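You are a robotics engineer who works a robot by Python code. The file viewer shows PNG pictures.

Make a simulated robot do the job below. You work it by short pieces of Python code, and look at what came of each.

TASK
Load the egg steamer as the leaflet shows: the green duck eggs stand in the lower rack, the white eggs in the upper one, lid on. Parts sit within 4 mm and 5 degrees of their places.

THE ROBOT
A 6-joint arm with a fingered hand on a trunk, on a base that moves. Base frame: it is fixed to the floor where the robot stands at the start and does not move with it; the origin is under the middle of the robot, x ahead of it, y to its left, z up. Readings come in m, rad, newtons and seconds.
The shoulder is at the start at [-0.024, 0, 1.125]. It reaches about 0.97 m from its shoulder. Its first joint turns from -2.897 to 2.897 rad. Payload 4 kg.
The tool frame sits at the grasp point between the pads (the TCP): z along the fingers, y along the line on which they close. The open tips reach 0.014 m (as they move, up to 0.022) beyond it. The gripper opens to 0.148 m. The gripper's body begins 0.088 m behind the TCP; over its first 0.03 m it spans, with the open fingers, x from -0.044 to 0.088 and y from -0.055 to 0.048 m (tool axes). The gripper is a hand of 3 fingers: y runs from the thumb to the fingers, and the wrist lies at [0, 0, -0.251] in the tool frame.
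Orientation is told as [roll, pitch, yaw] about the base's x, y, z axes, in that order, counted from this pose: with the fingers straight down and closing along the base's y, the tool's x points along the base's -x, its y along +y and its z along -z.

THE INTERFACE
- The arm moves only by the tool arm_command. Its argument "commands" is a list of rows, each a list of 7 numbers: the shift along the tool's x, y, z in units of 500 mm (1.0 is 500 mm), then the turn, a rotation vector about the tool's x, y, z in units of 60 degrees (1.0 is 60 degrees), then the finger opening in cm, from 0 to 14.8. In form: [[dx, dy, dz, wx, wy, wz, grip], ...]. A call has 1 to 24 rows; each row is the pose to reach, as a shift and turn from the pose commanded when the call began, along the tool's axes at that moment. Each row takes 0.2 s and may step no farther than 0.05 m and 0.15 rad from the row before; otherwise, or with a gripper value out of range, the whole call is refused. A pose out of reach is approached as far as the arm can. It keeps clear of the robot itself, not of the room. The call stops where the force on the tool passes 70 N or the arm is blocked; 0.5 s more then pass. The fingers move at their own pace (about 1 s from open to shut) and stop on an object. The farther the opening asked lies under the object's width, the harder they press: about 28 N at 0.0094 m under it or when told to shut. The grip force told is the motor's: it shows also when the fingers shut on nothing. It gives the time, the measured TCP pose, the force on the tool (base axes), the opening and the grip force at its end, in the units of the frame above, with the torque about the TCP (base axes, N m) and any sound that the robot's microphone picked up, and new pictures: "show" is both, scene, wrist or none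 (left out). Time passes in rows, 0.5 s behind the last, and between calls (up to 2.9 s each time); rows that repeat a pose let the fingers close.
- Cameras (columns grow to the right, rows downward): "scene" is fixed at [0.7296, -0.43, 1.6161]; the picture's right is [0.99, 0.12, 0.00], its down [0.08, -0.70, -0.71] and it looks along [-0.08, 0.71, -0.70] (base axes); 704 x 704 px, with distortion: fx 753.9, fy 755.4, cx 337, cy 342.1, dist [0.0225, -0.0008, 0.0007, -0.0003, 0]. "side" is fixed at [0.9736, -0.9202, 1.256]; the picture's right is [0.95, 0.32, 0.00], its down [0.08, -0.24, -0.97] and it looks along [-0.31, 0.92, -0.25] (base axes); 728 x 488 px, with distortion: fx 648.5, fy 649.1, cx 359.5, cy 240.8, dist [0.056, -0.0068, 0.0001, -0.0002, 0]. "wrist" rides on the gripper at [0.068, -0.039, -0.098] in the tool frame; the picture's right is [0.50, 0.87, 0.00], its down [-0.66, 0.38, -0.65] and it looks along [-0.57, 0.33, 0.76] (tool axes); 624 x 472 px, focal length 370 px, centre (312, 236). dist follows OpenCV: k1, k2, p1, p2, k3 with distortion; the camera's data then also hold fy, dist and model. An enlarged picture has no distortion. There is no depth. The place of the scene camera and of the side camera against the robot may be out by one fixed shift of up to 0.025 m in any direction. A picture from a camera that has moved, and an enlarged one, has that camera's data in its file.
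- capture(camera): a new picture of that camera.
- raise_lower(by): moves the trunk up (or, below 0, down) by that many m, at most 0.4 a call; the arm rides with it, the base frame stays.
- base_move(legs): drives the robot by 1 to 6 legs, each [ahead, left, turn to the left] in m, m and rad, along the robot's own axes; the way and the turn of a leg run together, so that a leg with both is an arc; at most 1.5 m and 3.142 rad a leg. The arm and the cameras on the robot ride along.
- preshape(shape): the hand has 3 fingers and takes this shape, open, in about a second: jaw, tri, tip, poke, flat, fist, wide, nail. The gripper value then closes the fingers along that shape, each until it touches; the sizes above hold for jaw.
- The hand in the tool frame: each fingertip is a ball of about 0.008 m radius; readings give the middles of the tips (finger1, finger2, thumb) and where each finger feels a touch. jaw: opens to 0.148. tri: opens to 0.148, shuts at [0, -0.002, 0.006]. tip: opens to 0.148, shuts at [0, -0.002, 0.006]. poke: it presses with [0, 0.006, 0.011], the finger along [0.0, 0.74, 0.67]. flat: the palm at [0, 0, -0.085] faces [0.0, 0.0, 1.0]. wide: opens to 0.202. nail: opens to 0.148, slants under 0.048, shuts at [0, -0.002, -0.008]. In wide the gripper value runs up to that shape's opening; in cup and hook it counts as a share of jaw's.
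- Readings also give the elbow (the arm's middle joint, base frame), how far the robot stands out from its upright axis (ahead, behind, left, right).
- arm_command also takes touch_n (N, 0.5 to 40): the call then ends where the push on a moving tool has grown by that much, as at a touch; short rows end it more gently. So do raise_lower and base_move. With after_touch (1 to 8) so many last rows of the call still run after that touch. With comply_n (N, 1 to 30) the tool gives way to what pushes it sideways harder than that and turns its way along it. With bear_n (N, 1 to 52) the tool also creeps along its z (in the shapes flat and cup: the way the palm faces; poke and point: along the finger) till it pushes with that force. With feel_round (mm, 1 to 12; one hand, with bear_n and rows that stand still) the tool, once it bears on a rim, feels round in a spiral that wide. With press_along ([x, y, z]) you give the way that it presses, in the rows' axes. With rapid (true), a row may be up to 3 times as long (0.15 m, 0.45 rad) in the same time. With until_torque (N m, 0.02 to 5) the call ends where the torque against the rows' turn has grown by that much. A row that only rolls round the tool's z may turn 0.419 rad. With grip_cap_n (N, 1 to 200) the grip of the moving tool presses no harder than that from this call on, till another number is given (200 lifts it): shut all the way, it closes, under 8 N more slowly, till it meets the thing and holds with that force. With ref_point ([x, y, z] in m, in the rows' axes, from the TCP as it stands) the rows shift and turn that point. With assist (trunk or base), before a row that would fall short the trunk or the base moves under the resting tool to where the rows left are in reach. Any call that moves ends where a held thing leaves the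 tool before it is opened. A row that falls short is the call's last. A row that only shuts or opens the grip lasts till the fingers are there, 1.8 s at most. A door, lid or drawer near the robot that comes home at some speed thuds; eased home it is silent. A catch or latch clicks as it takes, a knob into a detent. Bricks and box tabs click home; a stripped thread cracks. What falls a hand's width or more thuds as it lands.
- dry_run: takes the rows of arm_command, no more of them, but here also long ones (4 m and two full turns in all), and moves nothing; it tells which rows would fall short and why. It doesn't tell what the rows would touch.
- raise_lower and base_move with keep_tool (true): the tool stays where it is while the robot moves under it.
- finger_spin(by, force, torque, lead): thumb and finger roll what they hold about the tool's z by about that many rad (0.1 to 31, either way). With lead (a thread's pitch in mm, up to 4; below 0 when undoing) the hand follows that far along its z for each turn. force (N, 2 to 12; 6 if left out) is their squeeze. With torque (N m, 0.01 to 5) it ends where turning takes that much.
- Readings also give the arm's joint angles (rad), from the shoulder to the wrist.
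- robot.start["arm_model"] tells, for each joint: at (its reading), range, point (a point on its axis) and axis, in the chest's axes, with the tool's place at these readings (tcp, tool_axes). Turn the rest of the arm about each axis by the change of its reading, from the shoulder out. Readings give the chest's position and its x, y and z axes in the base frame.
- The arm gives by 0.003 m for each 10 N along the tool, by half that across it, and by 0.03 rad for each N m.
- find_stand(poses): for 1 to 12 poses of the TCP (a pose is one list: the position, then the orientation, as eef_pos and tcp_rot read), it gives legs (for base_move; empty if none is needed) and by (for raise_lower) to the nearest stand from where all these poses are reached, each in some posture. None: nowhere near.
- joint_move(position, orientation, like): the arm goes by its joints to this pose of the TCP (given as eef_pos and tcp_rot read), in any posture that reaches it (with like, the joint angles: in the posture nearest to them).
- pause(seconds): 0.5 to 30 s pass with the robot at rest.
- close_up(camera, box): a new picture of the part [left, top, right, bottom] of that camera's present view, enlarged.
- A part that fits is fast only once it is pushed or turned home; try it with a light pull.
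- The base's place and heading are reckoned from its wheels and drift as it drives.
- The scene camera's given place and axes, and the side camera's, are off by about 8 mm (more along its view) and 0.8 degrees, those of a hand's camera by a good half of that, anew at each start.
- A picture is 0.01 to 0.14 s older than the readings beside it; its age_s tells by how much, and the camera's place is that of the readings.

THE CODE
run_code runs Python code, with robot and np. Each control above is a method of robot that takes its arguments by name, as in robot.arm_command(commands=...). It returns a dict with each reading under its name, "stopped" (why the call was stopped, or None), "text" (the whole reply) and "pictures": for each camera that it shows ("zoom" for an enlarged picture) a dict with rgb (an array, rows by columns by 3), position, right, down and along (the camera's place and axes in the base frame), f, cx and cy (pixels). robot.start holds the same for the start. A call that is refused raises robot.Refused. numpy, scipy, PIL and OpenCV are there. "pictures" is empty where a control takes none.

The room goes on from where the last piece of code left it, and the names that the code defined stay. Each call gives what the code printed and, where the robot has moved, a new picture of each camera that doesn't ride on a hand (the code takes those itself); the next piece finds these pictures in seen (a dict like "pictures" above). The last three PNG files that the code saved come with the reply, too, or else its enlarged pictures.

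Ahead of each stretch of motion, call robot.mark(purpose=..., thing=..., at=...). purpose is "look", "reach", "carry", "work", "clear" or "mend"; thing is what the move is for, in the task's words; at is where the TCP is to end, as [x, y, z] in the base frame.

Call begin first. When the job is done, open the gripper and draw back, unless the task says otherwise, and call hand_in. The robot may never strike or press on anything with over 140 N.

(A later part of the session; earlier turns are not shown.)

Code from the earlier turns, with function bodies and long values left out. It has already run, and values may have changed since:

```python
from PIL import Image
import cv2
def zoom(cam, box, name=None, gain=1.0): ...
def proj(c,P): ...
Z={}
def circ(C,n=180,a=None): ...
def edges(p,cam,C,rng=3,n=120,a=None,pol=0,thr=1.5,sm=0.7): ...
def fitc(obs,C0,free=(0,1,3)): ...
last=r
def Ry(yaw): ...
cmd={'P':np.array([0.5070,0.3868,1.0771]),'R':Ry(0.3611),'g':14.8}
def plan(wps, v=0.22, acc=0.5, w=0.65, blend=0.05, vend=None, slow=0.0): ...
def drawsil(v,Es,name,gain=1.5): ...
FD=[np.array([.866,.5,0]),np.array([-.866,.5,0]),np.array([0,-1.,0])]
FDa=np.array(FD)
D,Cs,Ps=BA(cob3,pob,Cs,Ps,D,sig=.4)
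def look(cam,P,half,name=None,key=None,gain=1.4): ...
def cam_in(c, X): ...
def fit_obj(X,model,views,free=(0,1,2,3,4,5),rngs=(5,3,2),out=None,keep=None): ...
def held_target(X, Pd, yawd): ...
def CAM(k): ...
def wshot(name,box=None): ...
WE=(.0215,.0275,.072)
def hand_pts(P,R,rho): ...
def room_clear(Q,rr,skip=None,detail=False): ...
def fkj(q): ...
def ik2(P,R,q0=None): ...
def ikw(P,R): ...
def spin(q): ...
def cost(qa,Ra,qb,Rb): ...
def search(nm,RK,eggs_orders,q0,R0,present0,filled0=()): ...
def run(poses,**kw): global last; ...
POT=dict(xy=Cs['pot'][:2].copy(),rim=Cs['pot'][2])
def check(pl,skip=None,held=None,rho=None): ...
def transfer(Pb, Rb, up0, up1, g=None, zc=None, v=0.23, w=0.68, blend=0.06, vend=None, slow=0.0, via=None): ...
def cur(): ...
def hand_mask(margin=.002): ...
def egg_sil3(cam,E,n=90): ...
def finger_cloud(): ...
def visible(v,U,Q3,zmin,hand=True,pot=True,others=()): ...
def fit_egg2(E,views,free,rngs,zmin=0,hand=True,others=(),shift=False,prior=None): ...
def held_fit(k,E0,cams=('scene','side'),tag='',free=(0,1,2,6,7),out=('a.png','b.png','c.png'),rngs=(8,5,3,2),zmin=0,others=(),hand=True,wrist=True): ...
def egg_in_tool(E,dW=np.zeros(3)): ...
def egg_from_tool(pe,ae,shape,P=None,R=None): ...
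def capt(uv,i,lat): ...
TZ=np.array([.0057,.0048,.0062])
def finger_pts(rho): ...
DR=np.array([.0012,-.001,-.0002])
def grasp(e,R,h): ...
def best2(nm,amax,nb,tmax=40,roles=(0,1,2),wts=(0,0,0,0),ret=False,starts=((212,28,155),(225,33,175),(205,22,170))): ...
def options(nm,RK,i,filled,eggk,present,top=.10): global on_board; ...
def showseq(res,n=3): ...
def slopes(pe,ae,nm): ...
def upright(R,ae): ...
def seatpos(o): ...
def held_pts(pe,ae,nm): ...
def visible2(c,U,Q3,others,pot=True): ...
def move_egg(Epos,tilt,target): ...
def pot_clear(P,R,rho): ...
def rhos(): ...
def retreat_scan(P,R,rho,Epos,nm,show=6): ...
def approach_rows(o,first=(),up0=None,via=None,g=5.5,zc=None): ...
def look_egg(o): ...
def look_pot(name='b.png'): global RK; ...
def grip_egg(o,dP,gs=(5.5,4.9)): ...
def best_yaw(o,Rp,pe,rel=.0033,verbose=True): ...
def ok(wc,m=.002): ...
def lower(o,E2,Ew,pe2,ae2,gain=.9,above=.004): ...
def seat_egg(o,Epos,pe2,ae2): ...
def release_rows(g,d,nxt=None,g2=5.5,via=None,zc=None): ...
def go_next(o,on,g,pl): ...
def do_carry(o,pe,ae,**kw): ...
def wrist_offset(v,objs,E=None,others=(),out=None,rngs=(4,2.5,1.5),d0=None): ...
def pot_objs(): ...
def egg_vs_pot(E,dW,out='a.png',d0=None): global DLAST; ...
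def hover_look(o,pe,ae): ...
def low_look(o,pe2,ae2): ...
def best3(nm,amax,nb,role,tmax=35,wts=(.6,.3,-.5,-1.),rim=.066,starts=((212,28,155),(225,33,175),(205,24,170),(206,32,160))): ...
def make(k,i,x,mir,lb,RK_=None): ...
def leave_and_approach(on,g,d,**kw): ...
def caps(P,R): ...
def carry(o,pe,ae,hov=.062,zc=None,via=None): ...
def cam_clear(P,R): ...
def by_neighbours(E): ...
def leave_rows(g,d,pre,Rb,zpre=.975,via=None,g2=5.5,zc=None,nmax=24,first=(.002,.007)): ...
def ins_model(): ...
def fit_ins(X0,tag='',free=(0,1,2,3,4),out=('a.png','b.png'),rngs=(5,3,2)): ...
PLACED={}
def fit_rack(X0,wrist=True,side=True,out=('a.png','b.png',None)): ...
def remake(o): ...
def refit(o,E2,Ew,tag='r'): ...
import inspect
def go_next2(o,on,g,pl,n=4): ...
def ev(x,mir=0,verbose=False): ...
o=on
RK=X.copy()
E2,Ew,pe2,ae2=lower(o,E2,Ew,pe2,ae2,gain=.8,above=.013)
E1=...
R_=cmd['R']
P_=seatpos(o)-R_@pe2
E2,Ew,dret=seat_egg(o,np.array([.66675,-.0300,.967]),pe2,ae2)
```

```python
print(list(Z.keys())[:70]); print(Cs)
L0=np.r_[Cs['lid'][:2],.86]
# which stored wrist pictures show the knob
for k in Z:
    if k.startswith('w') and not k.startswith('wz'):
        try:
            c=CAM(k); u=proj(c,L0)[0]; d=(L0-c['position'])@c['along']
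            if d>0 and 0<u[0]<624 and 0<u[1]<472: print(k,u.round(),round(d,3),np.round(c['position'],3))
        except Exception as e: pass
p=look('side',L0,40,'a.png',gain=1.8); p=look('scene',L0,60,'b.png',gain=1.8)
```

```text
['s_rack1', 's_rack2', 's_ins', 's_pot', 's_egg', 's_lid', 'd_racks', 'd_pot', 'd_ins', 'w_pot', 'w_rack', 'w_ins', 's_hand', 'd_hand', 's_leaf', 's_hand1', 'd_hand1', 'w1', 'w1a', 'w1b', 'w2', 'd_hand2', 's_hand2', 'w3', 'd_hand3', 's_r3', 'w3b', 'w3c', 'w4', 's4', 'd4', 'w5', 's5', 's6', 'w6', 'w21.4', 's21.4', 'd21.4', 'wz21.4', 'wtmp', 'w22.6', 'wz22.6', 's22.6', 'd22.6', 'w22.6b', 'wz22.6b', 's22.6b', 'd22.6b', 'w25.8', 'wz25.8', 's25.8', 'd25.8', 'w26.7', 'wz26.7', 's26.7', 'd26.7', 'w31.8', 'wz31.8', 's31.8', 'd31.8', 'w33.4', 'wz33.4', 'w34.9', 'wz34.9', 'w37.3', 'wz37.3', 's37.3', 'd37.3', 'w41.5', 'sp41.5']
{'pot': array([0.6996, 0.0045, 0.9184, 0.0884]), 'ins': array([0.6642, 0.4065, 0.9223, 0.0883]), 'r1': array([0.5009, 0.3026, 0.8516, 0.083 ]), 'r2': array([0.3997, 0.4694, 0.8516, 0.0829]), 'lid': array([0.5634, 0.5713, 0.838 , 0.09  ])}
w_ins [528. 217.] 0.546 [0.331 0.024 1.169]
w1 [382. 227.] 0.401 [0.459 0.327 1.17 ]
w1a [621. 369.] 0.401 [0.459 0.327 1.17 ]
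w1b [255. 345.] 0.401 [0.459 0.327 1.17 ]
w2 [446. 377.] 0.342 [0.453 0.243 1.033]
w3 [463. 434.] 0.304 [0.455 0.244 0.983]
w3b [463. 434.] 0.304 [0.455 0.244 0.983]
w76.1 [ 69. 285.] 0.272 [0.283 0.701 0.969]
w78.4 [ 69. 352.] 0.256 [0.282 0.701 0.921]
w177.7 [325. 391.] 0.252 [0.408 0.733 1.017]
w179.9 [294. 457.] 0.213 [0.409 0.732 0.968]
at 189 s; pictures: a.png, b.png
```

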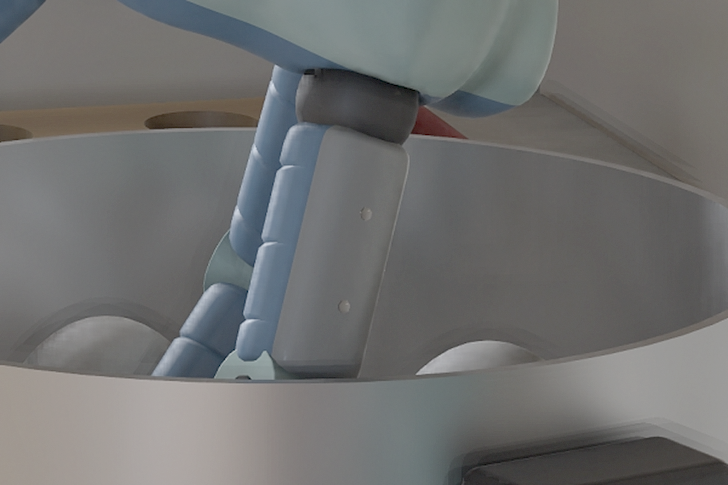

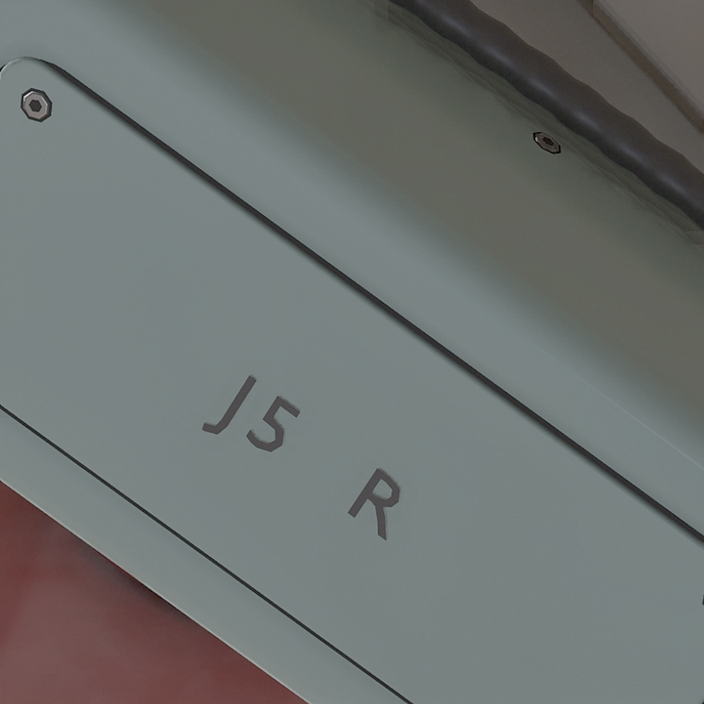

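```python
lx,ly=Cs['lid'][:2]
LM=[np.array([lx,ly,.8764,.015]),np.array([lx,ly,.8745,.017]),np.array([lx,ly,.866,.017]),np.array([lx,ly,.850,.011]),np.array([lx,ly,.838,.09])]
def ov(key,M,name,half=None,s=5):
    c=CAM(key); im=np.clip(255*(Z[key]['rgb']/255.)**(1/1.9),0,255).astype(np.uint8); u0=proj(c,[M[0][0],M[0][1],M[0][2]-.015])[0]
    half=half or 70; x0,y0=int(max(u0[0]-half,0)),int(max(u0[1]-half,0)); im=cv2.resize(im[y0:y0+2*half,x0:x0+2*half],None,fx=s,fy=s,interpolation=cv2.INTER_CUBIC); raw=im.copy()
    for C in M:
        for u in proj(c,circ(C,40)): cv2.circle(im,(int(((u[0]-x0+.5)*s-.5)*16),int(((u[1]-y0+.5)*s-.5)*16)),16,(255,255,0),-1,cv2.LINE_AA,4)
    Image.fromarray(np.concatenate([raw,im],1)).save(name)
ov('s_lid',LM,'a.png',100,3); ov('w2',LM,'b.png',50,6); ov('w3',LM,'c.png',50,6)
```

```text
at 189 s; pictures: a.png, b.png, c.png
```

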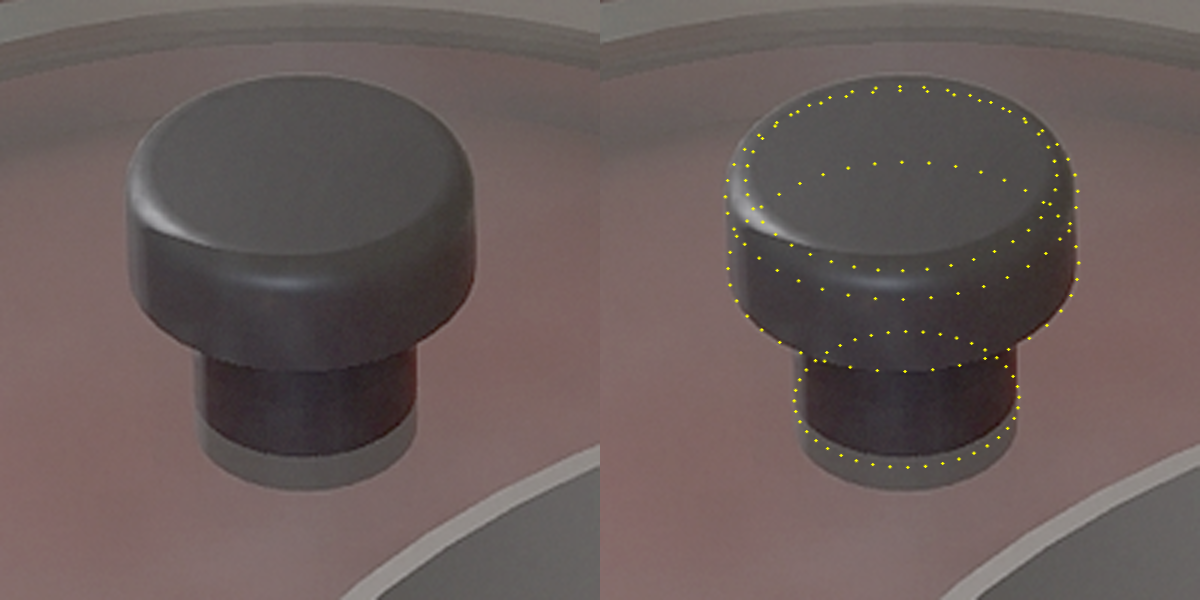

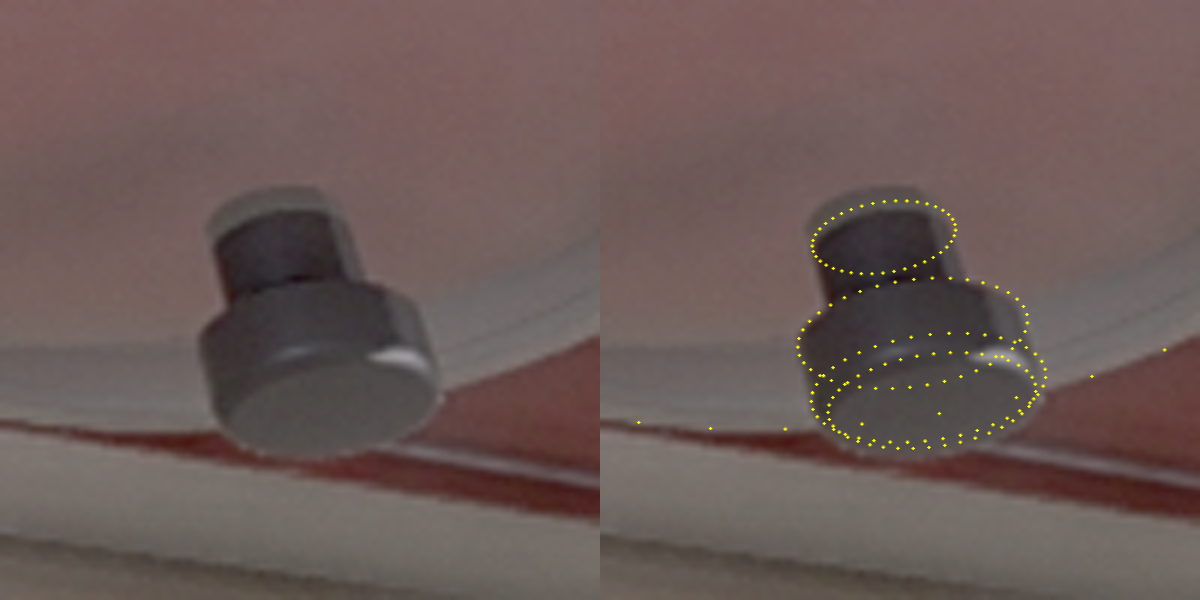

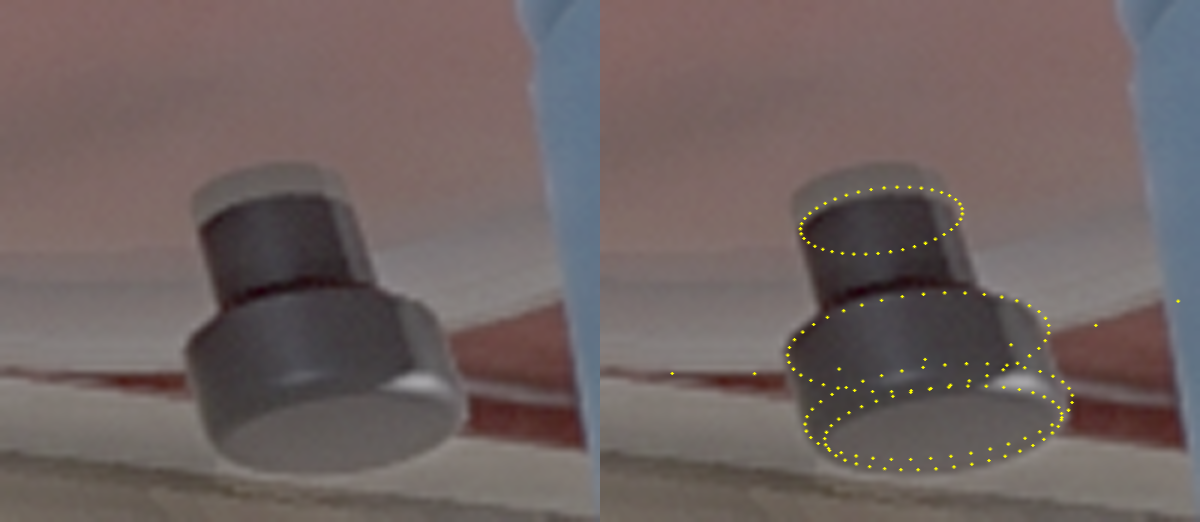

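```python
Rl=Ry(-1.15); Gl=np.array([lx,ly,.8785])
g=4.48
pl=leave_rows(g,[.08,.03,1],Gl+[0,0,.04],Rl,g2=5.1,first=(.002,.006,.012,.02),nmax=26); wc=check(pl); print(wc)
for P,R,gg in pl[:9]: print(np.round(P,4),gg,pot_clear(P,R,gg/200+.008+np.array([.0005,-.0005,0])))
print(ikw(Gl,Rl), ikw(np.r_[POT['xy'],1.05],Rl), ikw(np.r_[POT['xy'],1.10],Rl))
print(room_clear(*hand_pts(Gl,Rl,.03),None,True))
```

```text
rows 23 step 0.043 turn 0.035 dq [0.08 0.09 0.   0.15 0.03 0.08 0.07] J6min 0.87 J7 -0.57 0.36 q end [-0.38  0.66  0.    1.49 -0.06  0.87  0.36]
   near {'pot': 2}
{'wallL': 0.23823431877517406, 'wallR': 0.07652552508048432, 'board': 0.059230099321381666, 'lid': 0.03198414912026348, 'leaf': 0.13524158981267181, 'post': 0.2173740825355071, 'pot': 0.0017031037148139035}
[ 0.6729 -0.0291  0.9672] 4.48 {'wall': 2.0, 'knob': 0.6, 'floor': 7.0, 'egg3': 14.1, 'egg0': 18.6, 'egg1': 3.2, 'egg2': 0.9}
[ 0.6732 -0.029   0.9712] 4.48 {'wall': 2.0, 'knob': 0.3, 'floor': 11.0, 'egg3': 14.6, 'egg0': 20.8, 'egg1': 4.0, 'egg2': 2.8}
[ 0.6737 -0.0288  0.9772] 4.48 {'wall': 2.3, 'knob': -0.2, 'floor': 17.0, 'egg3': 15.7, 'egg0': 23.9, 'egg1': 5.7, 'egg2': 6.2}
[ 0.6743 -0.0286  0.9852] 4.48 {'wall': 4.2, 'knob': -0.8, 'floor': 25.0, 'egg3': 18.1, 'egg0': 27.9, 'egg1': 8.8, 'egg2': 9.1}
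[ 0.6748 -0.0284  0.9976] 4.48 {'wall': 4.8, 'knob': 2.6, 'floor': 37.4, 'egg3': 23.9, 'egg0': 34.8, 'egg1': 15.5, 'egg2': 15.1}
[ 0.6749 -0.0284  1.0298] 4.48 {'wall': 20.8, 'knob': 29.2, 'floor': 69.7, 'egg3': 45.4, 'egg0': 55.0, 'egg1': 38.4, 'egg2': 37.8}
[ 0.6719 -0.0125  1.0668] 5.1 {'wall': 55.7, 'knob': 66.5, 'floor': 106.1, 'egg3': 74.0, 'egg0': 79.5, 'egg1': 64.8, 'egg2': 70.8}
[0.664  0.0301 1.0659] 5.1 {'wall': 41.5, 'knob': 66.4, 'floor': 106.0, 'egg3': 80.8, 'egg0': 81.1, 'egg1': 66.6, 'egg2': 74.3}
[0.6562 0.0721 1.0589] 4.48 {'wall': 35.5, 'knob': 70.4, 'floor': 100.0, 'egg3': 99.5, 'egg0': 73.4, 'egg1': 61.1, 'egg2': 90.7}
(array([-0.3803,  0.7286,  0.    ,  1.4938, -0.0686,  0.797 ,  0.3658]), np.float64(0.5801647114720591)) (array([ 0.6904,  0.5513,  0.    ,  1.3142,  0.0914,  1.175 , -0.7808]), np.float64(0.6166099352893087)) (array([ 0.6978,  0.5172,  0.    ,  1.2267,  0.0884,  1.2968, -0.7769]), np.float64(0.6326012649279348))
{'wallL': 0.23823431877517406, 'wallR': 0.07652552508048432, 'board': 0.019095180765809613, 'lid': 0.006084231269888933, 'leaf': 0.3085049233784821, 'post': 0.814253463025598}
at 189 s; pictures: none, as the robot has not moved
```

```python
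off_=Ew-(cmd['P']+cmd['R']@np.array([-.0001,.0006,.0124])); print(off_)
pl=leave_rows(g,[.06,.02,1],Gl+[0,0,.04],Rl,g2=5.1,first=(.002,.006,.012,.02),nmax=26)
gm=0; pl2=[]
for P,R,gg in pl: gm=max(gm,gg); pl2.append((P,R,gm))
pl=pl2; wc=check(pl)
for P,R,gg in [(cmd['P'],cmd['R'],g)]+pl[:7]: print(np.round(P,4),gg,pot_clear(P+off_,R,gg/200+.008+np.array([.0005,-.0005,0])))
```

```text
[-0.003   0.0004  0.0004]
rows 23 step 0.043 turn 0.035 dq [0.08 0.09 0.   0.15 0.03 0.08 0.07] J6min 0.87 J7 -0.57 0.36 q end [-0.38  0.66  0.    1.49 -0.06  0.87  0.36]
   near {'pot': 2}
[ 0.6727 -0.0292  0.9652] 4.48 {'wall': 0.4, 'knob': 3.8, 'floor': 5.4, 'egg3': 15.4, 'egg0': 19.7, 'egg1': 1.1, 'egg2': 2.5}
[ 0.6729 -0.0292  0.9672] 4.48 {'wall': 0.5, 'knob': 3.6, 'floor': 7.4, 'egg3': 16.0, 'egg0': 20.9, 'egg1': 1.5, 'egg2': 3.0}
[ 0.6731 -0.0291  0.9712] 4.48 {'wall': 0.7, 'knob': 3.4, 'floor': 11.4, 'egg3': 16.9, 'egg0': 23.3, 'egg1': 2.3, 'egg2': 3.8}
[ 0.6735 -0.029   0.9772] 4.48 {'wall': 1.1, 'knob': 3.1, 'floor': 17.4, 'egg3': 18.1, 'egg0': 26.4, 'egg1': 4.0, 'egg2': 5.6}
[ 0.6739 -0.0288  0.9852] 4.48 {'wall': 1.6, 'knob': 2.6, 'floor': 25.4, 'egg3': 20.6, 'egg0': 30.6, 'egg1': 7.3, 'egg2': 8.4}
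[ 0.6743 -0.0287  0.9976] 4.48 {'wall': 2.1, 'knob': 5.7, 'floor': 37.8, 'egg3': 26.4, 'egg0': 37.6, 'egg1': 14.2, 'egg2': 14.5}
[ 0.6744 -0.0287  1.0298] 4.48 {'wall': 21.0, 'knob': 30.8, 'floor': 70.0, 'egg3': 47.6, 'egg0': 57.4, 'egg1': 37.8, 'egg2': 37.5}
[ 0.6714 -0.0128  1.0668] 5.1 {'wall': 55.8, 'knob': 67.7, 'floor': 106.5, 'egg3': 75.7, 'egg0': 81.7, 'egg1': 64.6, 'egg2': 70.1}
at 189 s; pictures: none, as the robot has not moved
```

```python
robot.mark(purpose='clear',thing='white egg',at=pl[3][0].tolist())
r=run([(cmd['P'],cmd['R'],g)]+pl[:4])
if not r['stopped']:
    robot.mark(purpose='reach',thing='lid',at=Gl.tolist())
    r=run(pl[4:])
wshot('wL0'); wshot('wL0'); Image.fromarray(Z['wL0']['rgb']).save('a.png')
key='sp%.1f'%last['t']
for rep in range(2):
    look('scene',np.r_[POT['xy'],POT['rim']-.03],100,key=key); c=CAM(key)
    C=np.r_[POT['xy'],POT['rim'],.0859]; C,e_=fitc([(c,edges(Z[key],c,C,rng=3,pol=1))],C,free=(0,1)); print('rim',C[:2],round(e_,2)); Es=[]
    for i in sorted(PLACED):
        E,_,obs,e_,sd=fit_egg2(PLACED[i],[key],(0,1,6,7),(5,3,2),zmin=RK[2]+.003,hand=False,others=[PLACED[j] for j in PLACED if j!=i]); Es.append(E)
        print(' egg',i,E[:3],'tilt',np.degrees(E[6:8]).round(1),np.degrees(sd[2:4]).round(1),round(e_,2),obs[0][1].sum())
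drawsil(key,Es,'b.png',1.5)
```

```text
t 190.3 stop None pos [0.6732, -0.0285, 0.9853] rot [-0.399, -0.032, -1.262] F [0.6, -0.1, -1.0] T [-0.01, -0.01, 0.01] open 0.0438 gf 0.1
   fingertips: [[0.0257, 0.0149, 0.0057], [-0.0262, 0.0155, 0.0058], [0.0008, -0.0298, 0.0061]] | joint angles: [0.644, 0.815, 0.0, 1.066, -0.169, 1.473, -0.55] | joints allow a turn about the tool's z of: [3.491, -2.443]
   err [-0.0007  0.0003  0.0001] [ 0.0066 -0.0062 -0.0042]
t 194.7 stop None pos [0.563, 0.5706, 0.9202] rot [0.0, 0.006, -1.15] F [0.4, 0.2, 1.5] T [0.05, -0.01, -0.03] open 0.0513 gf 0.0
   fingertips: [[0.0292, 0.0169, 0.0055], [-0.0283, 0.0168, 0.0056], [-0.0003, -0.0339, 0.0055]] | joint angles: [-0.382, 0.66, 0.0, 1.485, -0.058, 0.873, 0.358] | joints allow a turn about the tool's z of: [2.618, -3.316]
   err [-0.0004 -0.0007  0.0017] [0.0055 0.0025 0.    ]
rim [0.6994 0.0062] 0.11
 egg 0 [0.7309 0.0428 0.9541] tilt [-1.3 -1.3] [0.4 0.3] 0.09 65
 egg 1 [0.662  0.0384 0.9541] tilt [0.7 0.3] [0.5 0.4] 0.13 60
 egg 2 [ 0.6659 -0.0306  0.9541] tilt [-1.3 -0.8] [0.7 0.4] 0.07 52
 egg 3 [ 0.7351 -0.0266  0.9541] tilt [-1.  -1.7] [0.8 0.5] 0.09 52
rim [0.6994 0.0062] 0.12
 egg 0 [0.7309 0.0428 0.9541] tilt [-1.1 -1.3] [0.4 0.3] 0.09 64
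 egg 1 [0.662  0.0384 0.9541] tilt [0.6 0.3] [0.4 0.4] 0.12 59
 egg 2 [ 0.6659 -0.0306  0.9541] tilt [-1.3 -0.9] [0.7 0.4] 0.08 52
 egg 3 [ 0.7351 -0.0266  0.9541] tilt [-1.  -1.7] [0.8 0.5] 0.07 52
at 195 s; pictures: scene, side, a.png, b.png
```

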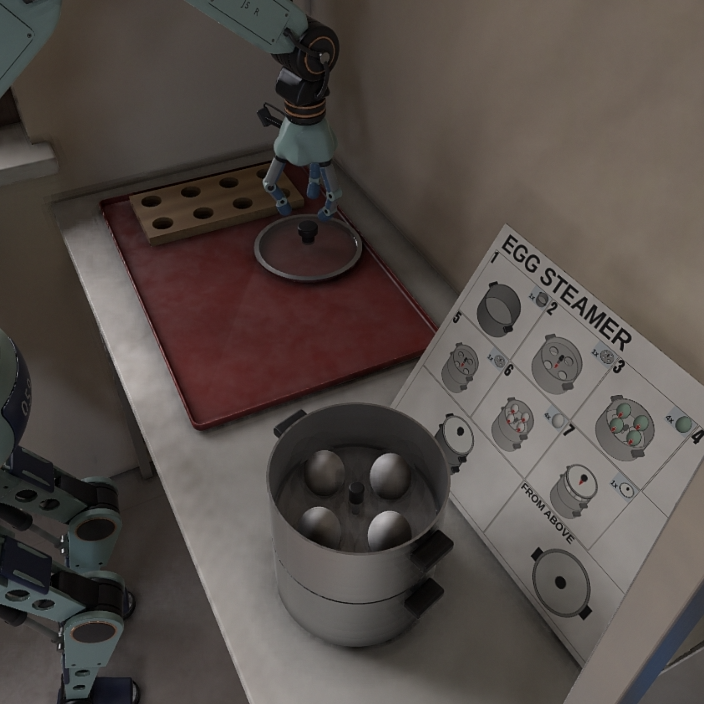

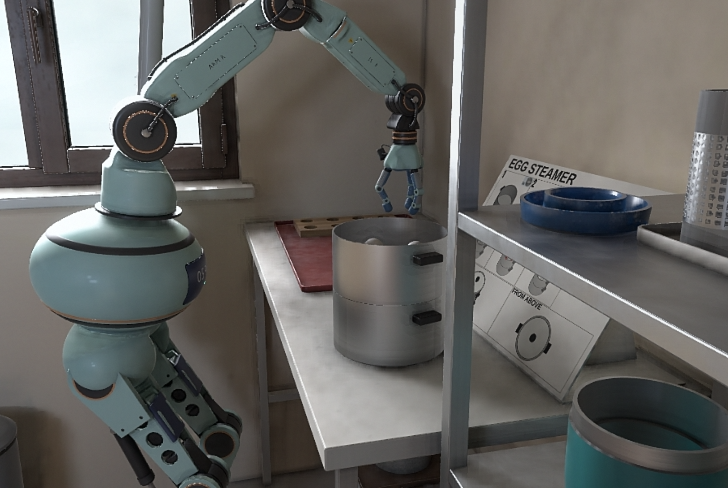

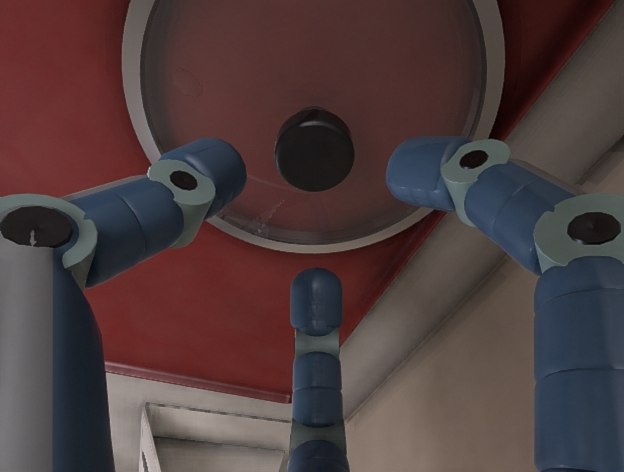

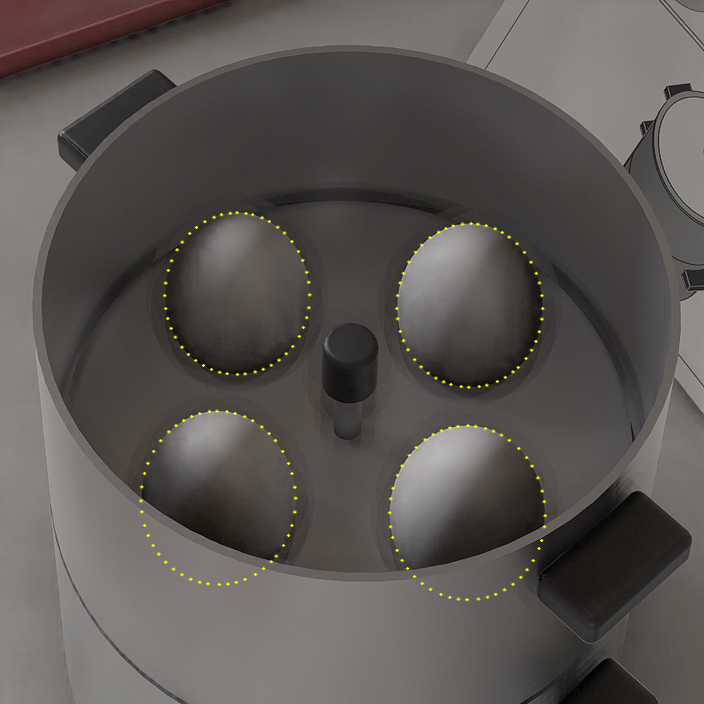

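```python
LMOD=[np.array([0,0,0,.090])]
KTOP=np.array([0,0,.0385,.0165])
look('scene',np.r_[lx,ly,.85],62,key='sL0')
XL=fit_obj(np.r_[lx,ly,.838,0,0,0],LMOD,['sL0'],free=(0,1),out=None)
c=CAM('wL0')
# rim outer + inner by scene
for r0 in (.0825,.081):
    C=np.r_[XL[:3],r0]; C,e_=fitc([(CAM('sL0'),edges(Z['sL0'],CAM('sL0'),C,rng=4))],C,free=(3,)); print('inner',C,e_)
RIN=C[3]
XW=fit_obj(XL,LMOD+[np.array([0,0,0,RIN])],['wL0'],free=(0,1,2),rngs=(8,5,3),out=['a.png'])
P,R=cur(); print('seen off',XW[:3]-XL[:3],'state-cmd',P-cmd['P'])
M=[np.r_[XW[:2],XW[2]+.040,.015],np.r_[XW[:2],XW[2]+.038,.017],np.r_[XW[:2],XW[2]+.028,.017],np.r_[XW[:2],XW[2]+.0135,.011]]
ov('wL0',M,'b.png',60,5)
p=zoom('scene',[400,370,660,630],'c.png',1.4)
```

```text
fit [0.5632 0.5714 0.838 ] tilt deg [0. 0.] yaw 0.0 res 0.27 135
inner [0.5632 0.5714 0.838  0.082 ] 1.8812963561820406
inner [0.5632 0.5714 0.838  0.0812] 1.0114300568532175
fit [0.5623 0.571  0.8382] tilt deg [0. 0.] yaw 0.0 res 1.02 163
seen off [-0.0009 -0.0004  0.0002] state-cmd [ 0.0002 -0.0004  0.0018]
at 195 s; pictures: a.png, b.png, c.png
```

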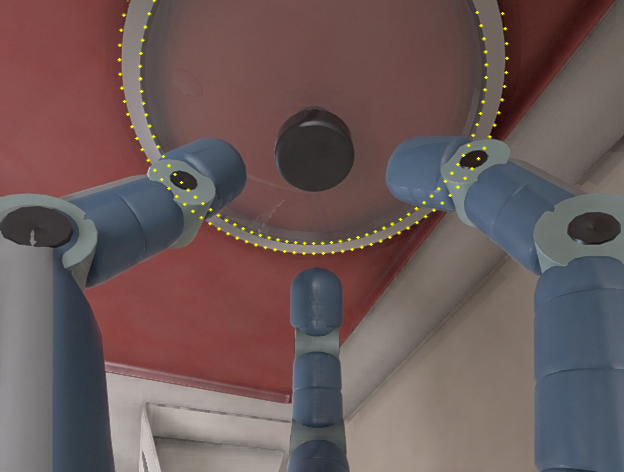

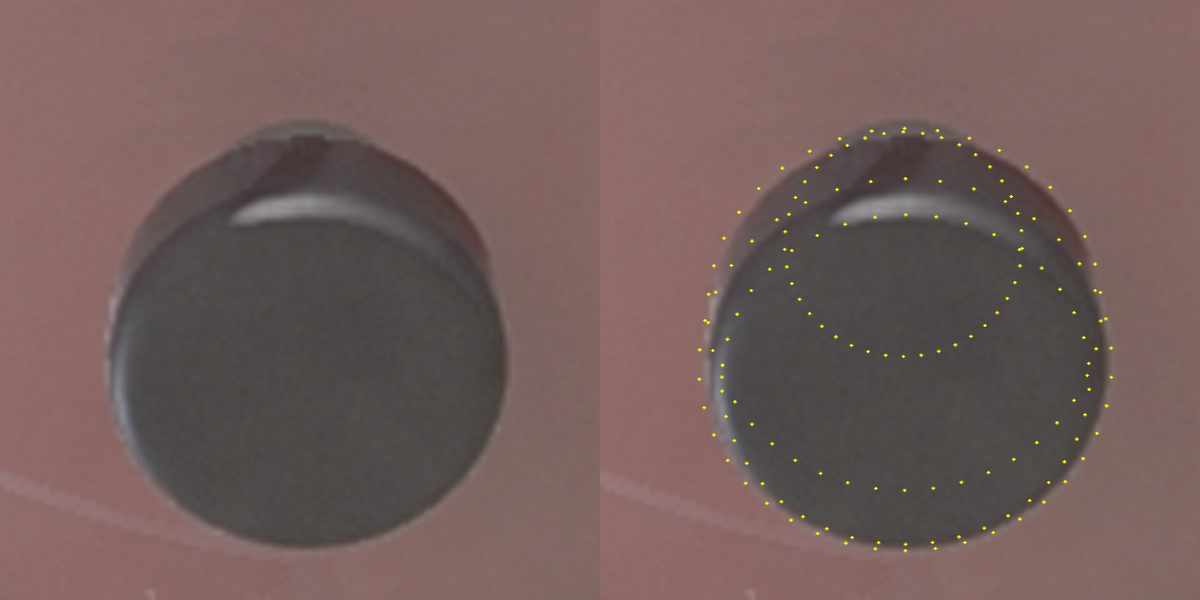

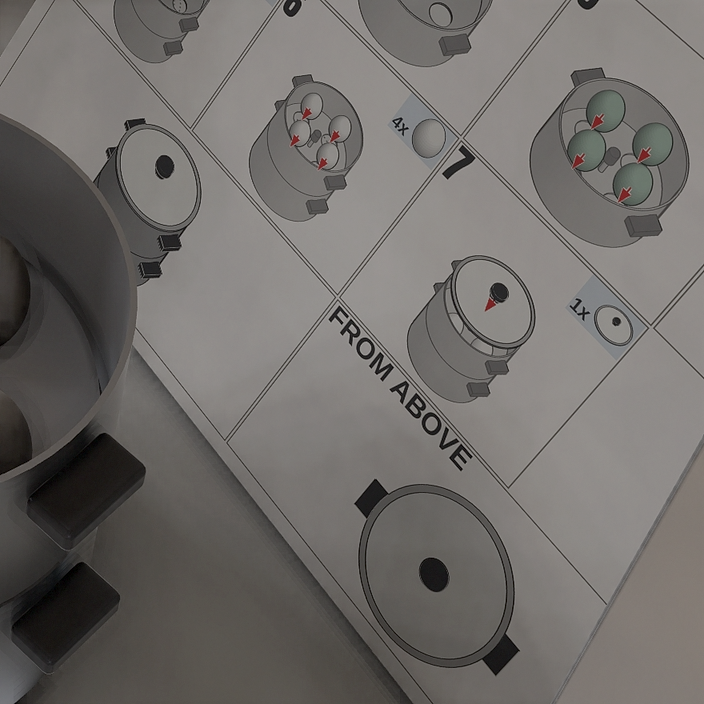

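```python
G=np.array([.5632-.0009,.5714,.8785-.0018])-Rl@np.array([.0005,.0001,0])
pl=[(P,R,gg) for P,R,gg in plan([(G,Rl,None)],v=.07,acc=.25)]
n=len(pl); pl=[(P,R,5.1 if i<1 else (4.4 if i<n-1 else 3.7)) for i,(P,R,_) in enumerate(pl)]
print([(round(P[2],4),gg) for P,R,gg in pl])
robot.mark(purpose='reach',thing='lid',at=G.tolist())
r=run(pl+[(G,Rl,3.7),(G,Rl,0.),(G,Rl,0.)],grip_cap_n=7.5)
wshot('wL1'); wshot('wL1'); Image.fromarray(Z['wL1']['rgb']).save('a.png')
look('scene',np.r_[lx,ly,.85],62,'b.png',key='sL1')
X1=fit_obj(XL,LMOD,['sL1'],free=(0,1))
```

```text
[(np.float64(0.9113), 5.1), (np.float64(0.8976), 4.4), (np.float64(0.8838), 4.4), (np.float64(0.8767), 3.7)]
t 196.8 stop None pos [0.5628, 0.571, 0.8797] rot [0.0, 0.006, -1.15] F [0.7, 0.3, 0.4] T [-0.02, 0.0, 0.01] open 0.0329 gf 5.8
   mean force: [0.33, 0.18, 0.07] | fingertips: [[0.0191, 0.011, 0.0052], [-0.0193, 0.0101, 0.0055], [-0.0001, -0.023, 0.0053]] | touch: [[0.0142, 0.0079, 0.0058], [-0.0138, 0.006, 0.0059], [0.0006, -0.0162, 0.0056]] | joint angles: [-0.38, 0.724, 0.0, 1.497, -0.061, 0.796, 0.361] | joints allow a turn about the tool's z of: [2.618, -3.316]
   err [0.0004 0.0001 0.003 ] [0.0055 0.0025 0.    ]
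fit [0.5625 0.5705 0.838 ] tilt deg [0. 0.] yaw 0.0 res 0.25 123
at 197 s; pictures: scene, side, a.png, b.png
```

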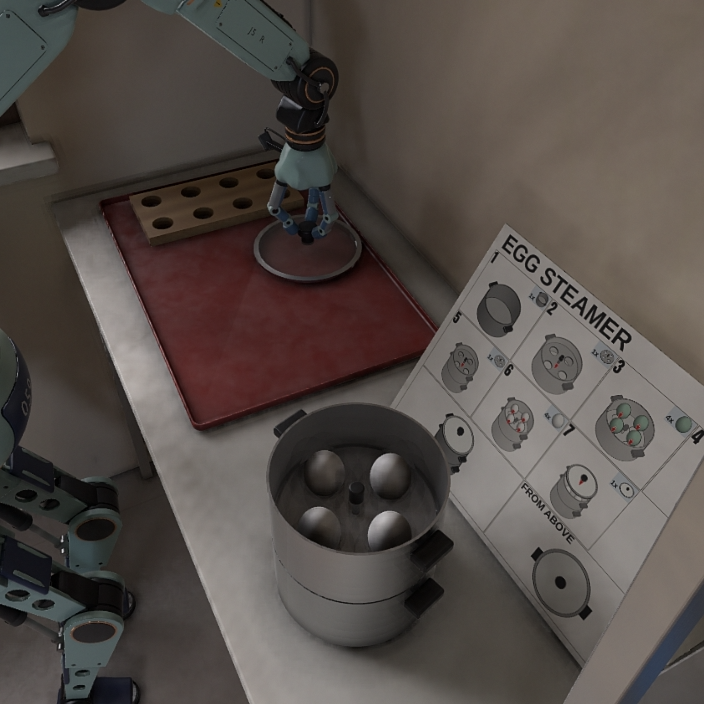

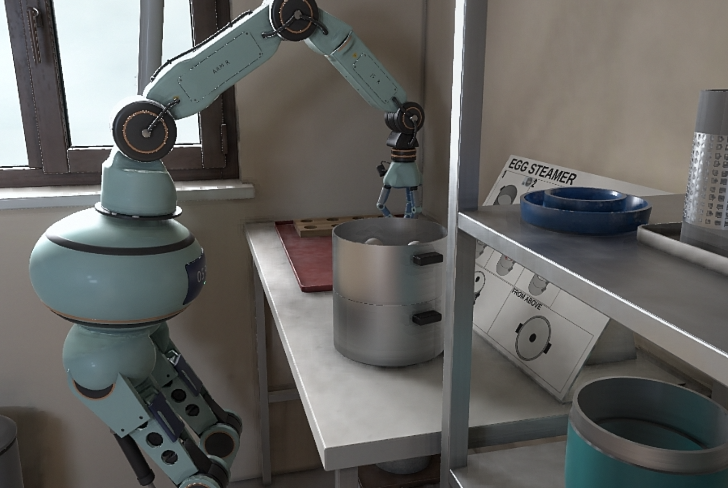

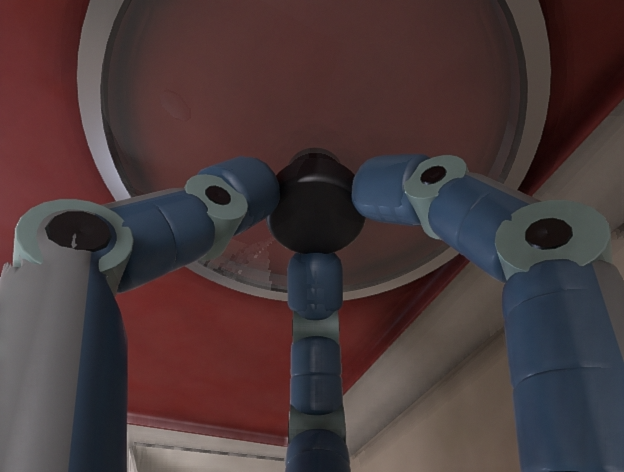

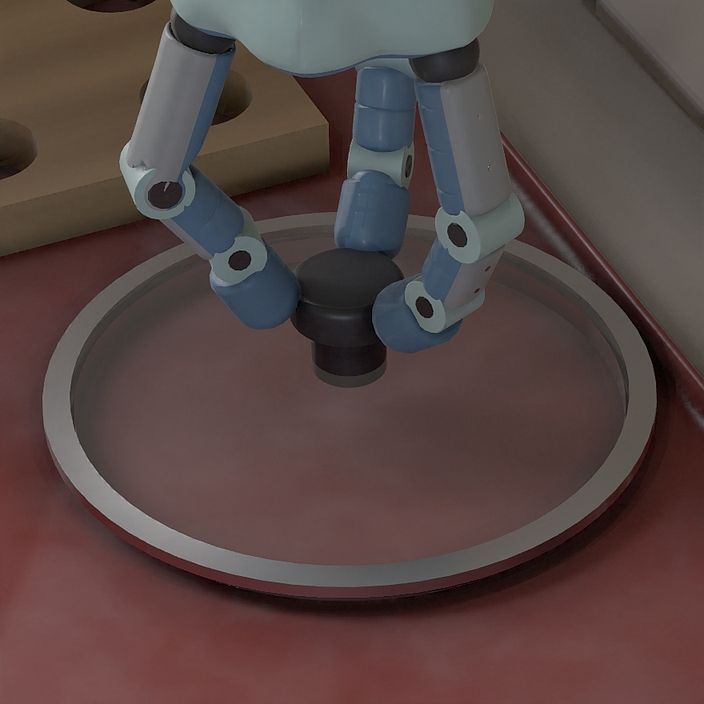

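```python
P,R=cur()
# lid ring: joint fit of radius and height from the scene and the wrist pictures
def ring_fit(keys,C0,free,rngs=(6,3,2)):
    C=np.array(C0,float)
    for rg in rngs:
        obs=[(CAM(k),edges(Z[k],CAM(k),C,rng=rg,n=200,thr=3)) for k in keys]; C,e_=fitc(obs,C,free=free)
    return C,e_,[len(o[1]) for o in obs]
print(ring_fit(['wL1'],[.5625,.5705,.838,.0895],(0,1,2)))
print(ring_fit(['wL1'],[.5625,.5705,.838,.0815],(0,1,2)))
print(ring_fit(['sL1'],[.5625,.5705,.838,.0895],(0,1,3)))
print(ring_fit(['sL1'],[.5625,.5705,.838,.0815],(0,1,3)))
print(P,np.array(last['touch'])@R.T+P)
M=[np.r_[.5625,.5705,.878,.0145],np.r_[.5625,.5705,.876,.0165],np.r_[.5625,.5705,.8665,.0165],np.r_[.5625,.5705,.8515,.011]]
ov('wL1',M,'a.png',75,4)
look('scene',np.r_[.5625,.5705,.87],30,key='sL2'); ov('sL2',M,'b.png',200,2)
```

```text
(array([0.5625, 0.5706, 0.8378, 0.0895]), 0.10700482167026378, [106])
(array([0.5625, 0.5707, 0.8386, 0.0815]), 0.10570053147660213, [104])
(array([0.5626, 0.5704, 0.838 , 0.0899]), 0.10305507058837074, [178])
(array([0.5624, 0.5717, 0.838 , 0.0819]), 0.09846618766234648, [177])
[0.5632 0.5709 0.8796] [[0.5646 0.5872 0.8739]
 [0.5743 0.5608 0.8737]
 [0.5481 0.5649 0.874 ]]
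at 197 s; pictures: a.png, b.png
```

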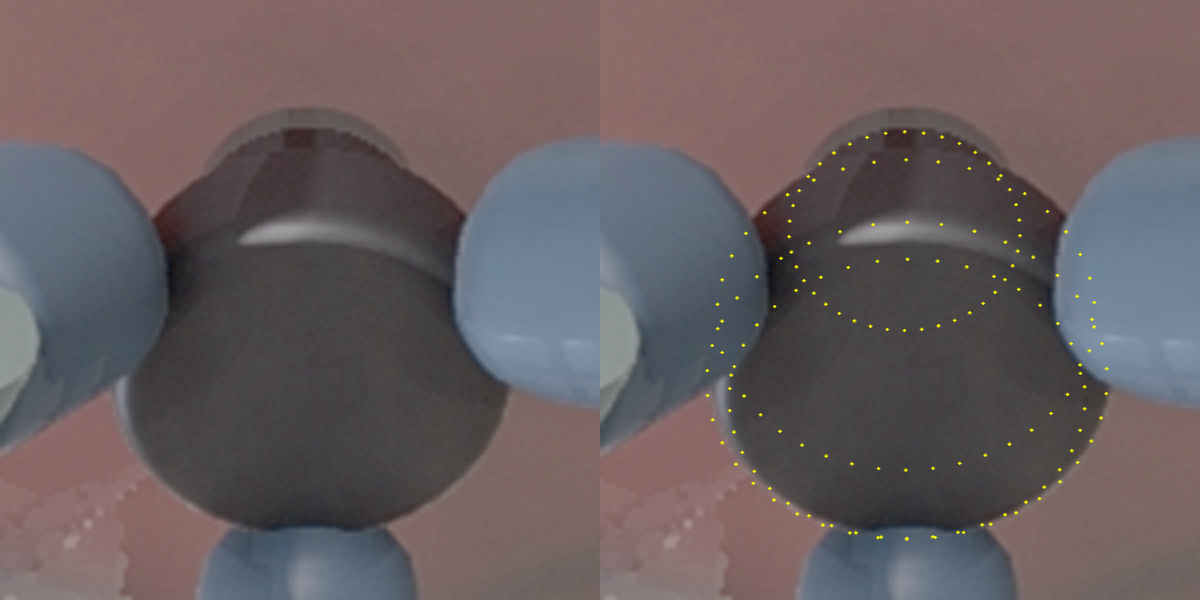

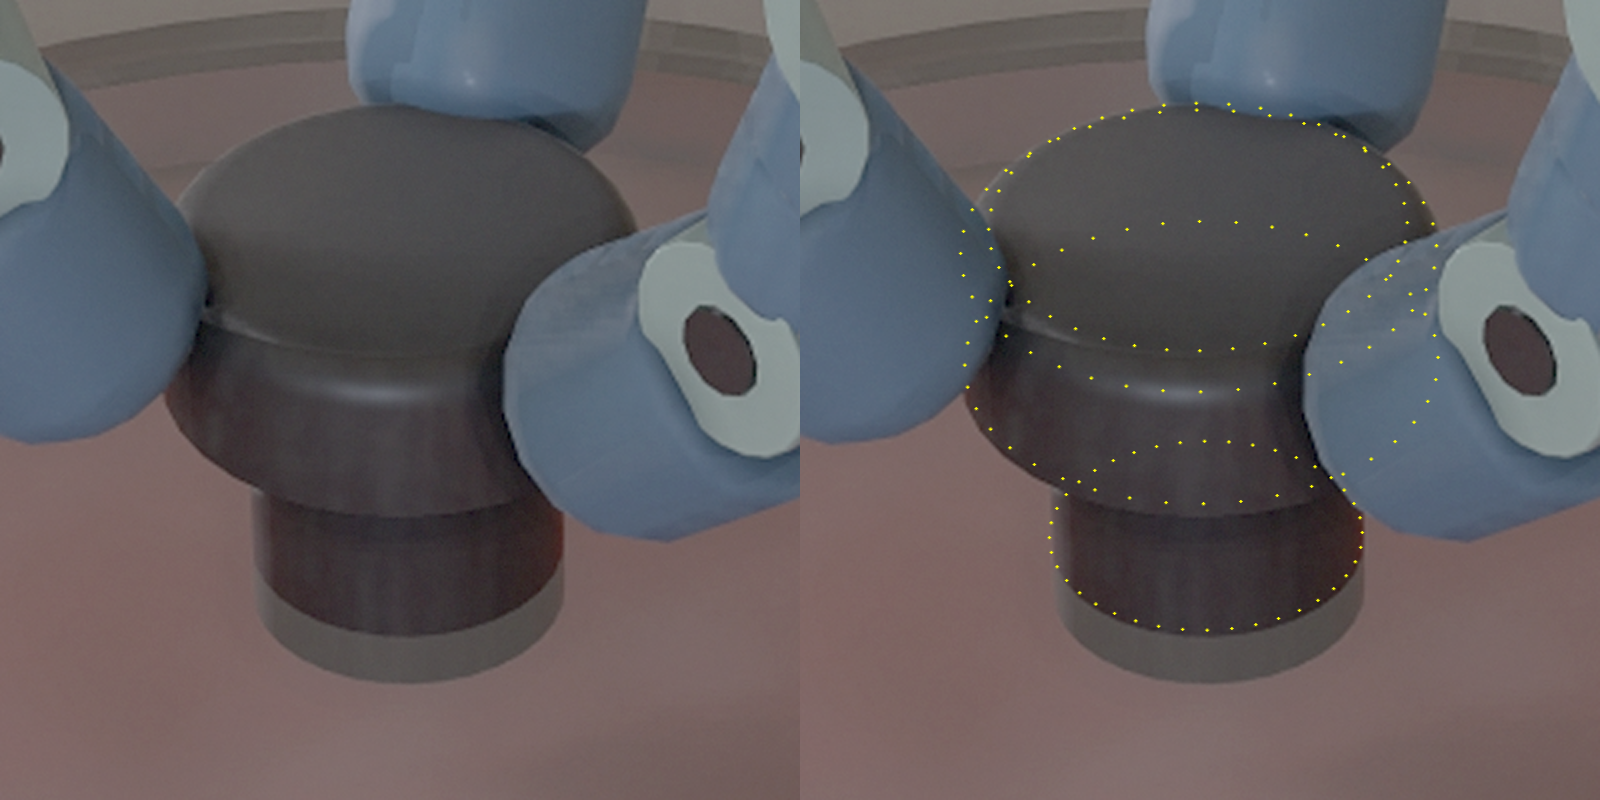

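```python
def lid_in_tool(key):
    wshot(key); wshot(key); P,R=cur(); X0=np.r_[P+R@LT,0,0,0]
    X=fit_obj(X0,[np.array([0,0,0,.0899]),np.array([0,0,.001,.0819])],[key],free=(0,1,2,3,4),rngs=(8,4,2),out=['a.png'])
    lt=R.T@(X[:3]-P); print('lid in tool',lt); return X,lt
P,R=cur(); LT=R.T@(np.array([.5625,.5705,.838])-P); X,LT0=lid_in_tool('wL1'); 
P0=cmd['P'].copy()
robot.mark(purpose='carry',thing='lid',at=[.6994,.0062,1.05])
r=run([(P0,Rl,0.),(P0,Rl,0.),(P0+[0,0,.003],Rl,0.),(P0+[0,0,.008],Rl,0.),(P0+[0,0,.013],Rl,0.)],grip_cap_n=22)
X,LT1=lid_in_tool('wL2'); P,R=cur(); print('touch under knob top',X[2]+.040-(np.array(last['touch'])@R.T+P)[:,2])
look('scene',X[:3]+[0,0,.02],62,'b.png',key='sL2')
```

```text
fit [0.5629 0.5705 0.8371] tilt deg [-0.16  0.11] yaw 0.0 res 0.18 147
lid in tool [-0.0005 -0.0004  0.0426]
t 198.2 stop None pos [0.5622, 0.5717, 0.8918] rot [0.0, 0.006, -1.15] F [0.1, 0.3, -2.3] T [0.01, -0.02, 0.02] open 0.0315 gf 22.5
   fingertips: [[0.0176, 0.0096, 0.0047], [-0.0171, 0.0103, 0.0041], [-0.0002, -0.0215, 0.0041]] | touch: [[0.0145, 0.0069, 0.0047], [-0.014, 0.0069, 0.0045], [0.0007, -0.0159, 0.0051]] | joint angles: [-0.38, 0.703, 0.0, 1.497, -0.061, 0.817, 0.36] | joints allow a turn about the tool's z of: [2.618, -3.316]
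   err [-0.0002  0.0008  0.0021] [0.0055 0.0025 0.    ]
fit [0.5629 0.5711 0.8487] tilt deg [ 0.15 -0.3 ] yaw 0.0 res 0.18 146
lid in tool [-0.0004  0.0001  0.0427]
touch under knob top [0.002  0.0019 0.0024]
at 198 s; pictures: scene, side, a.png, b.png
```

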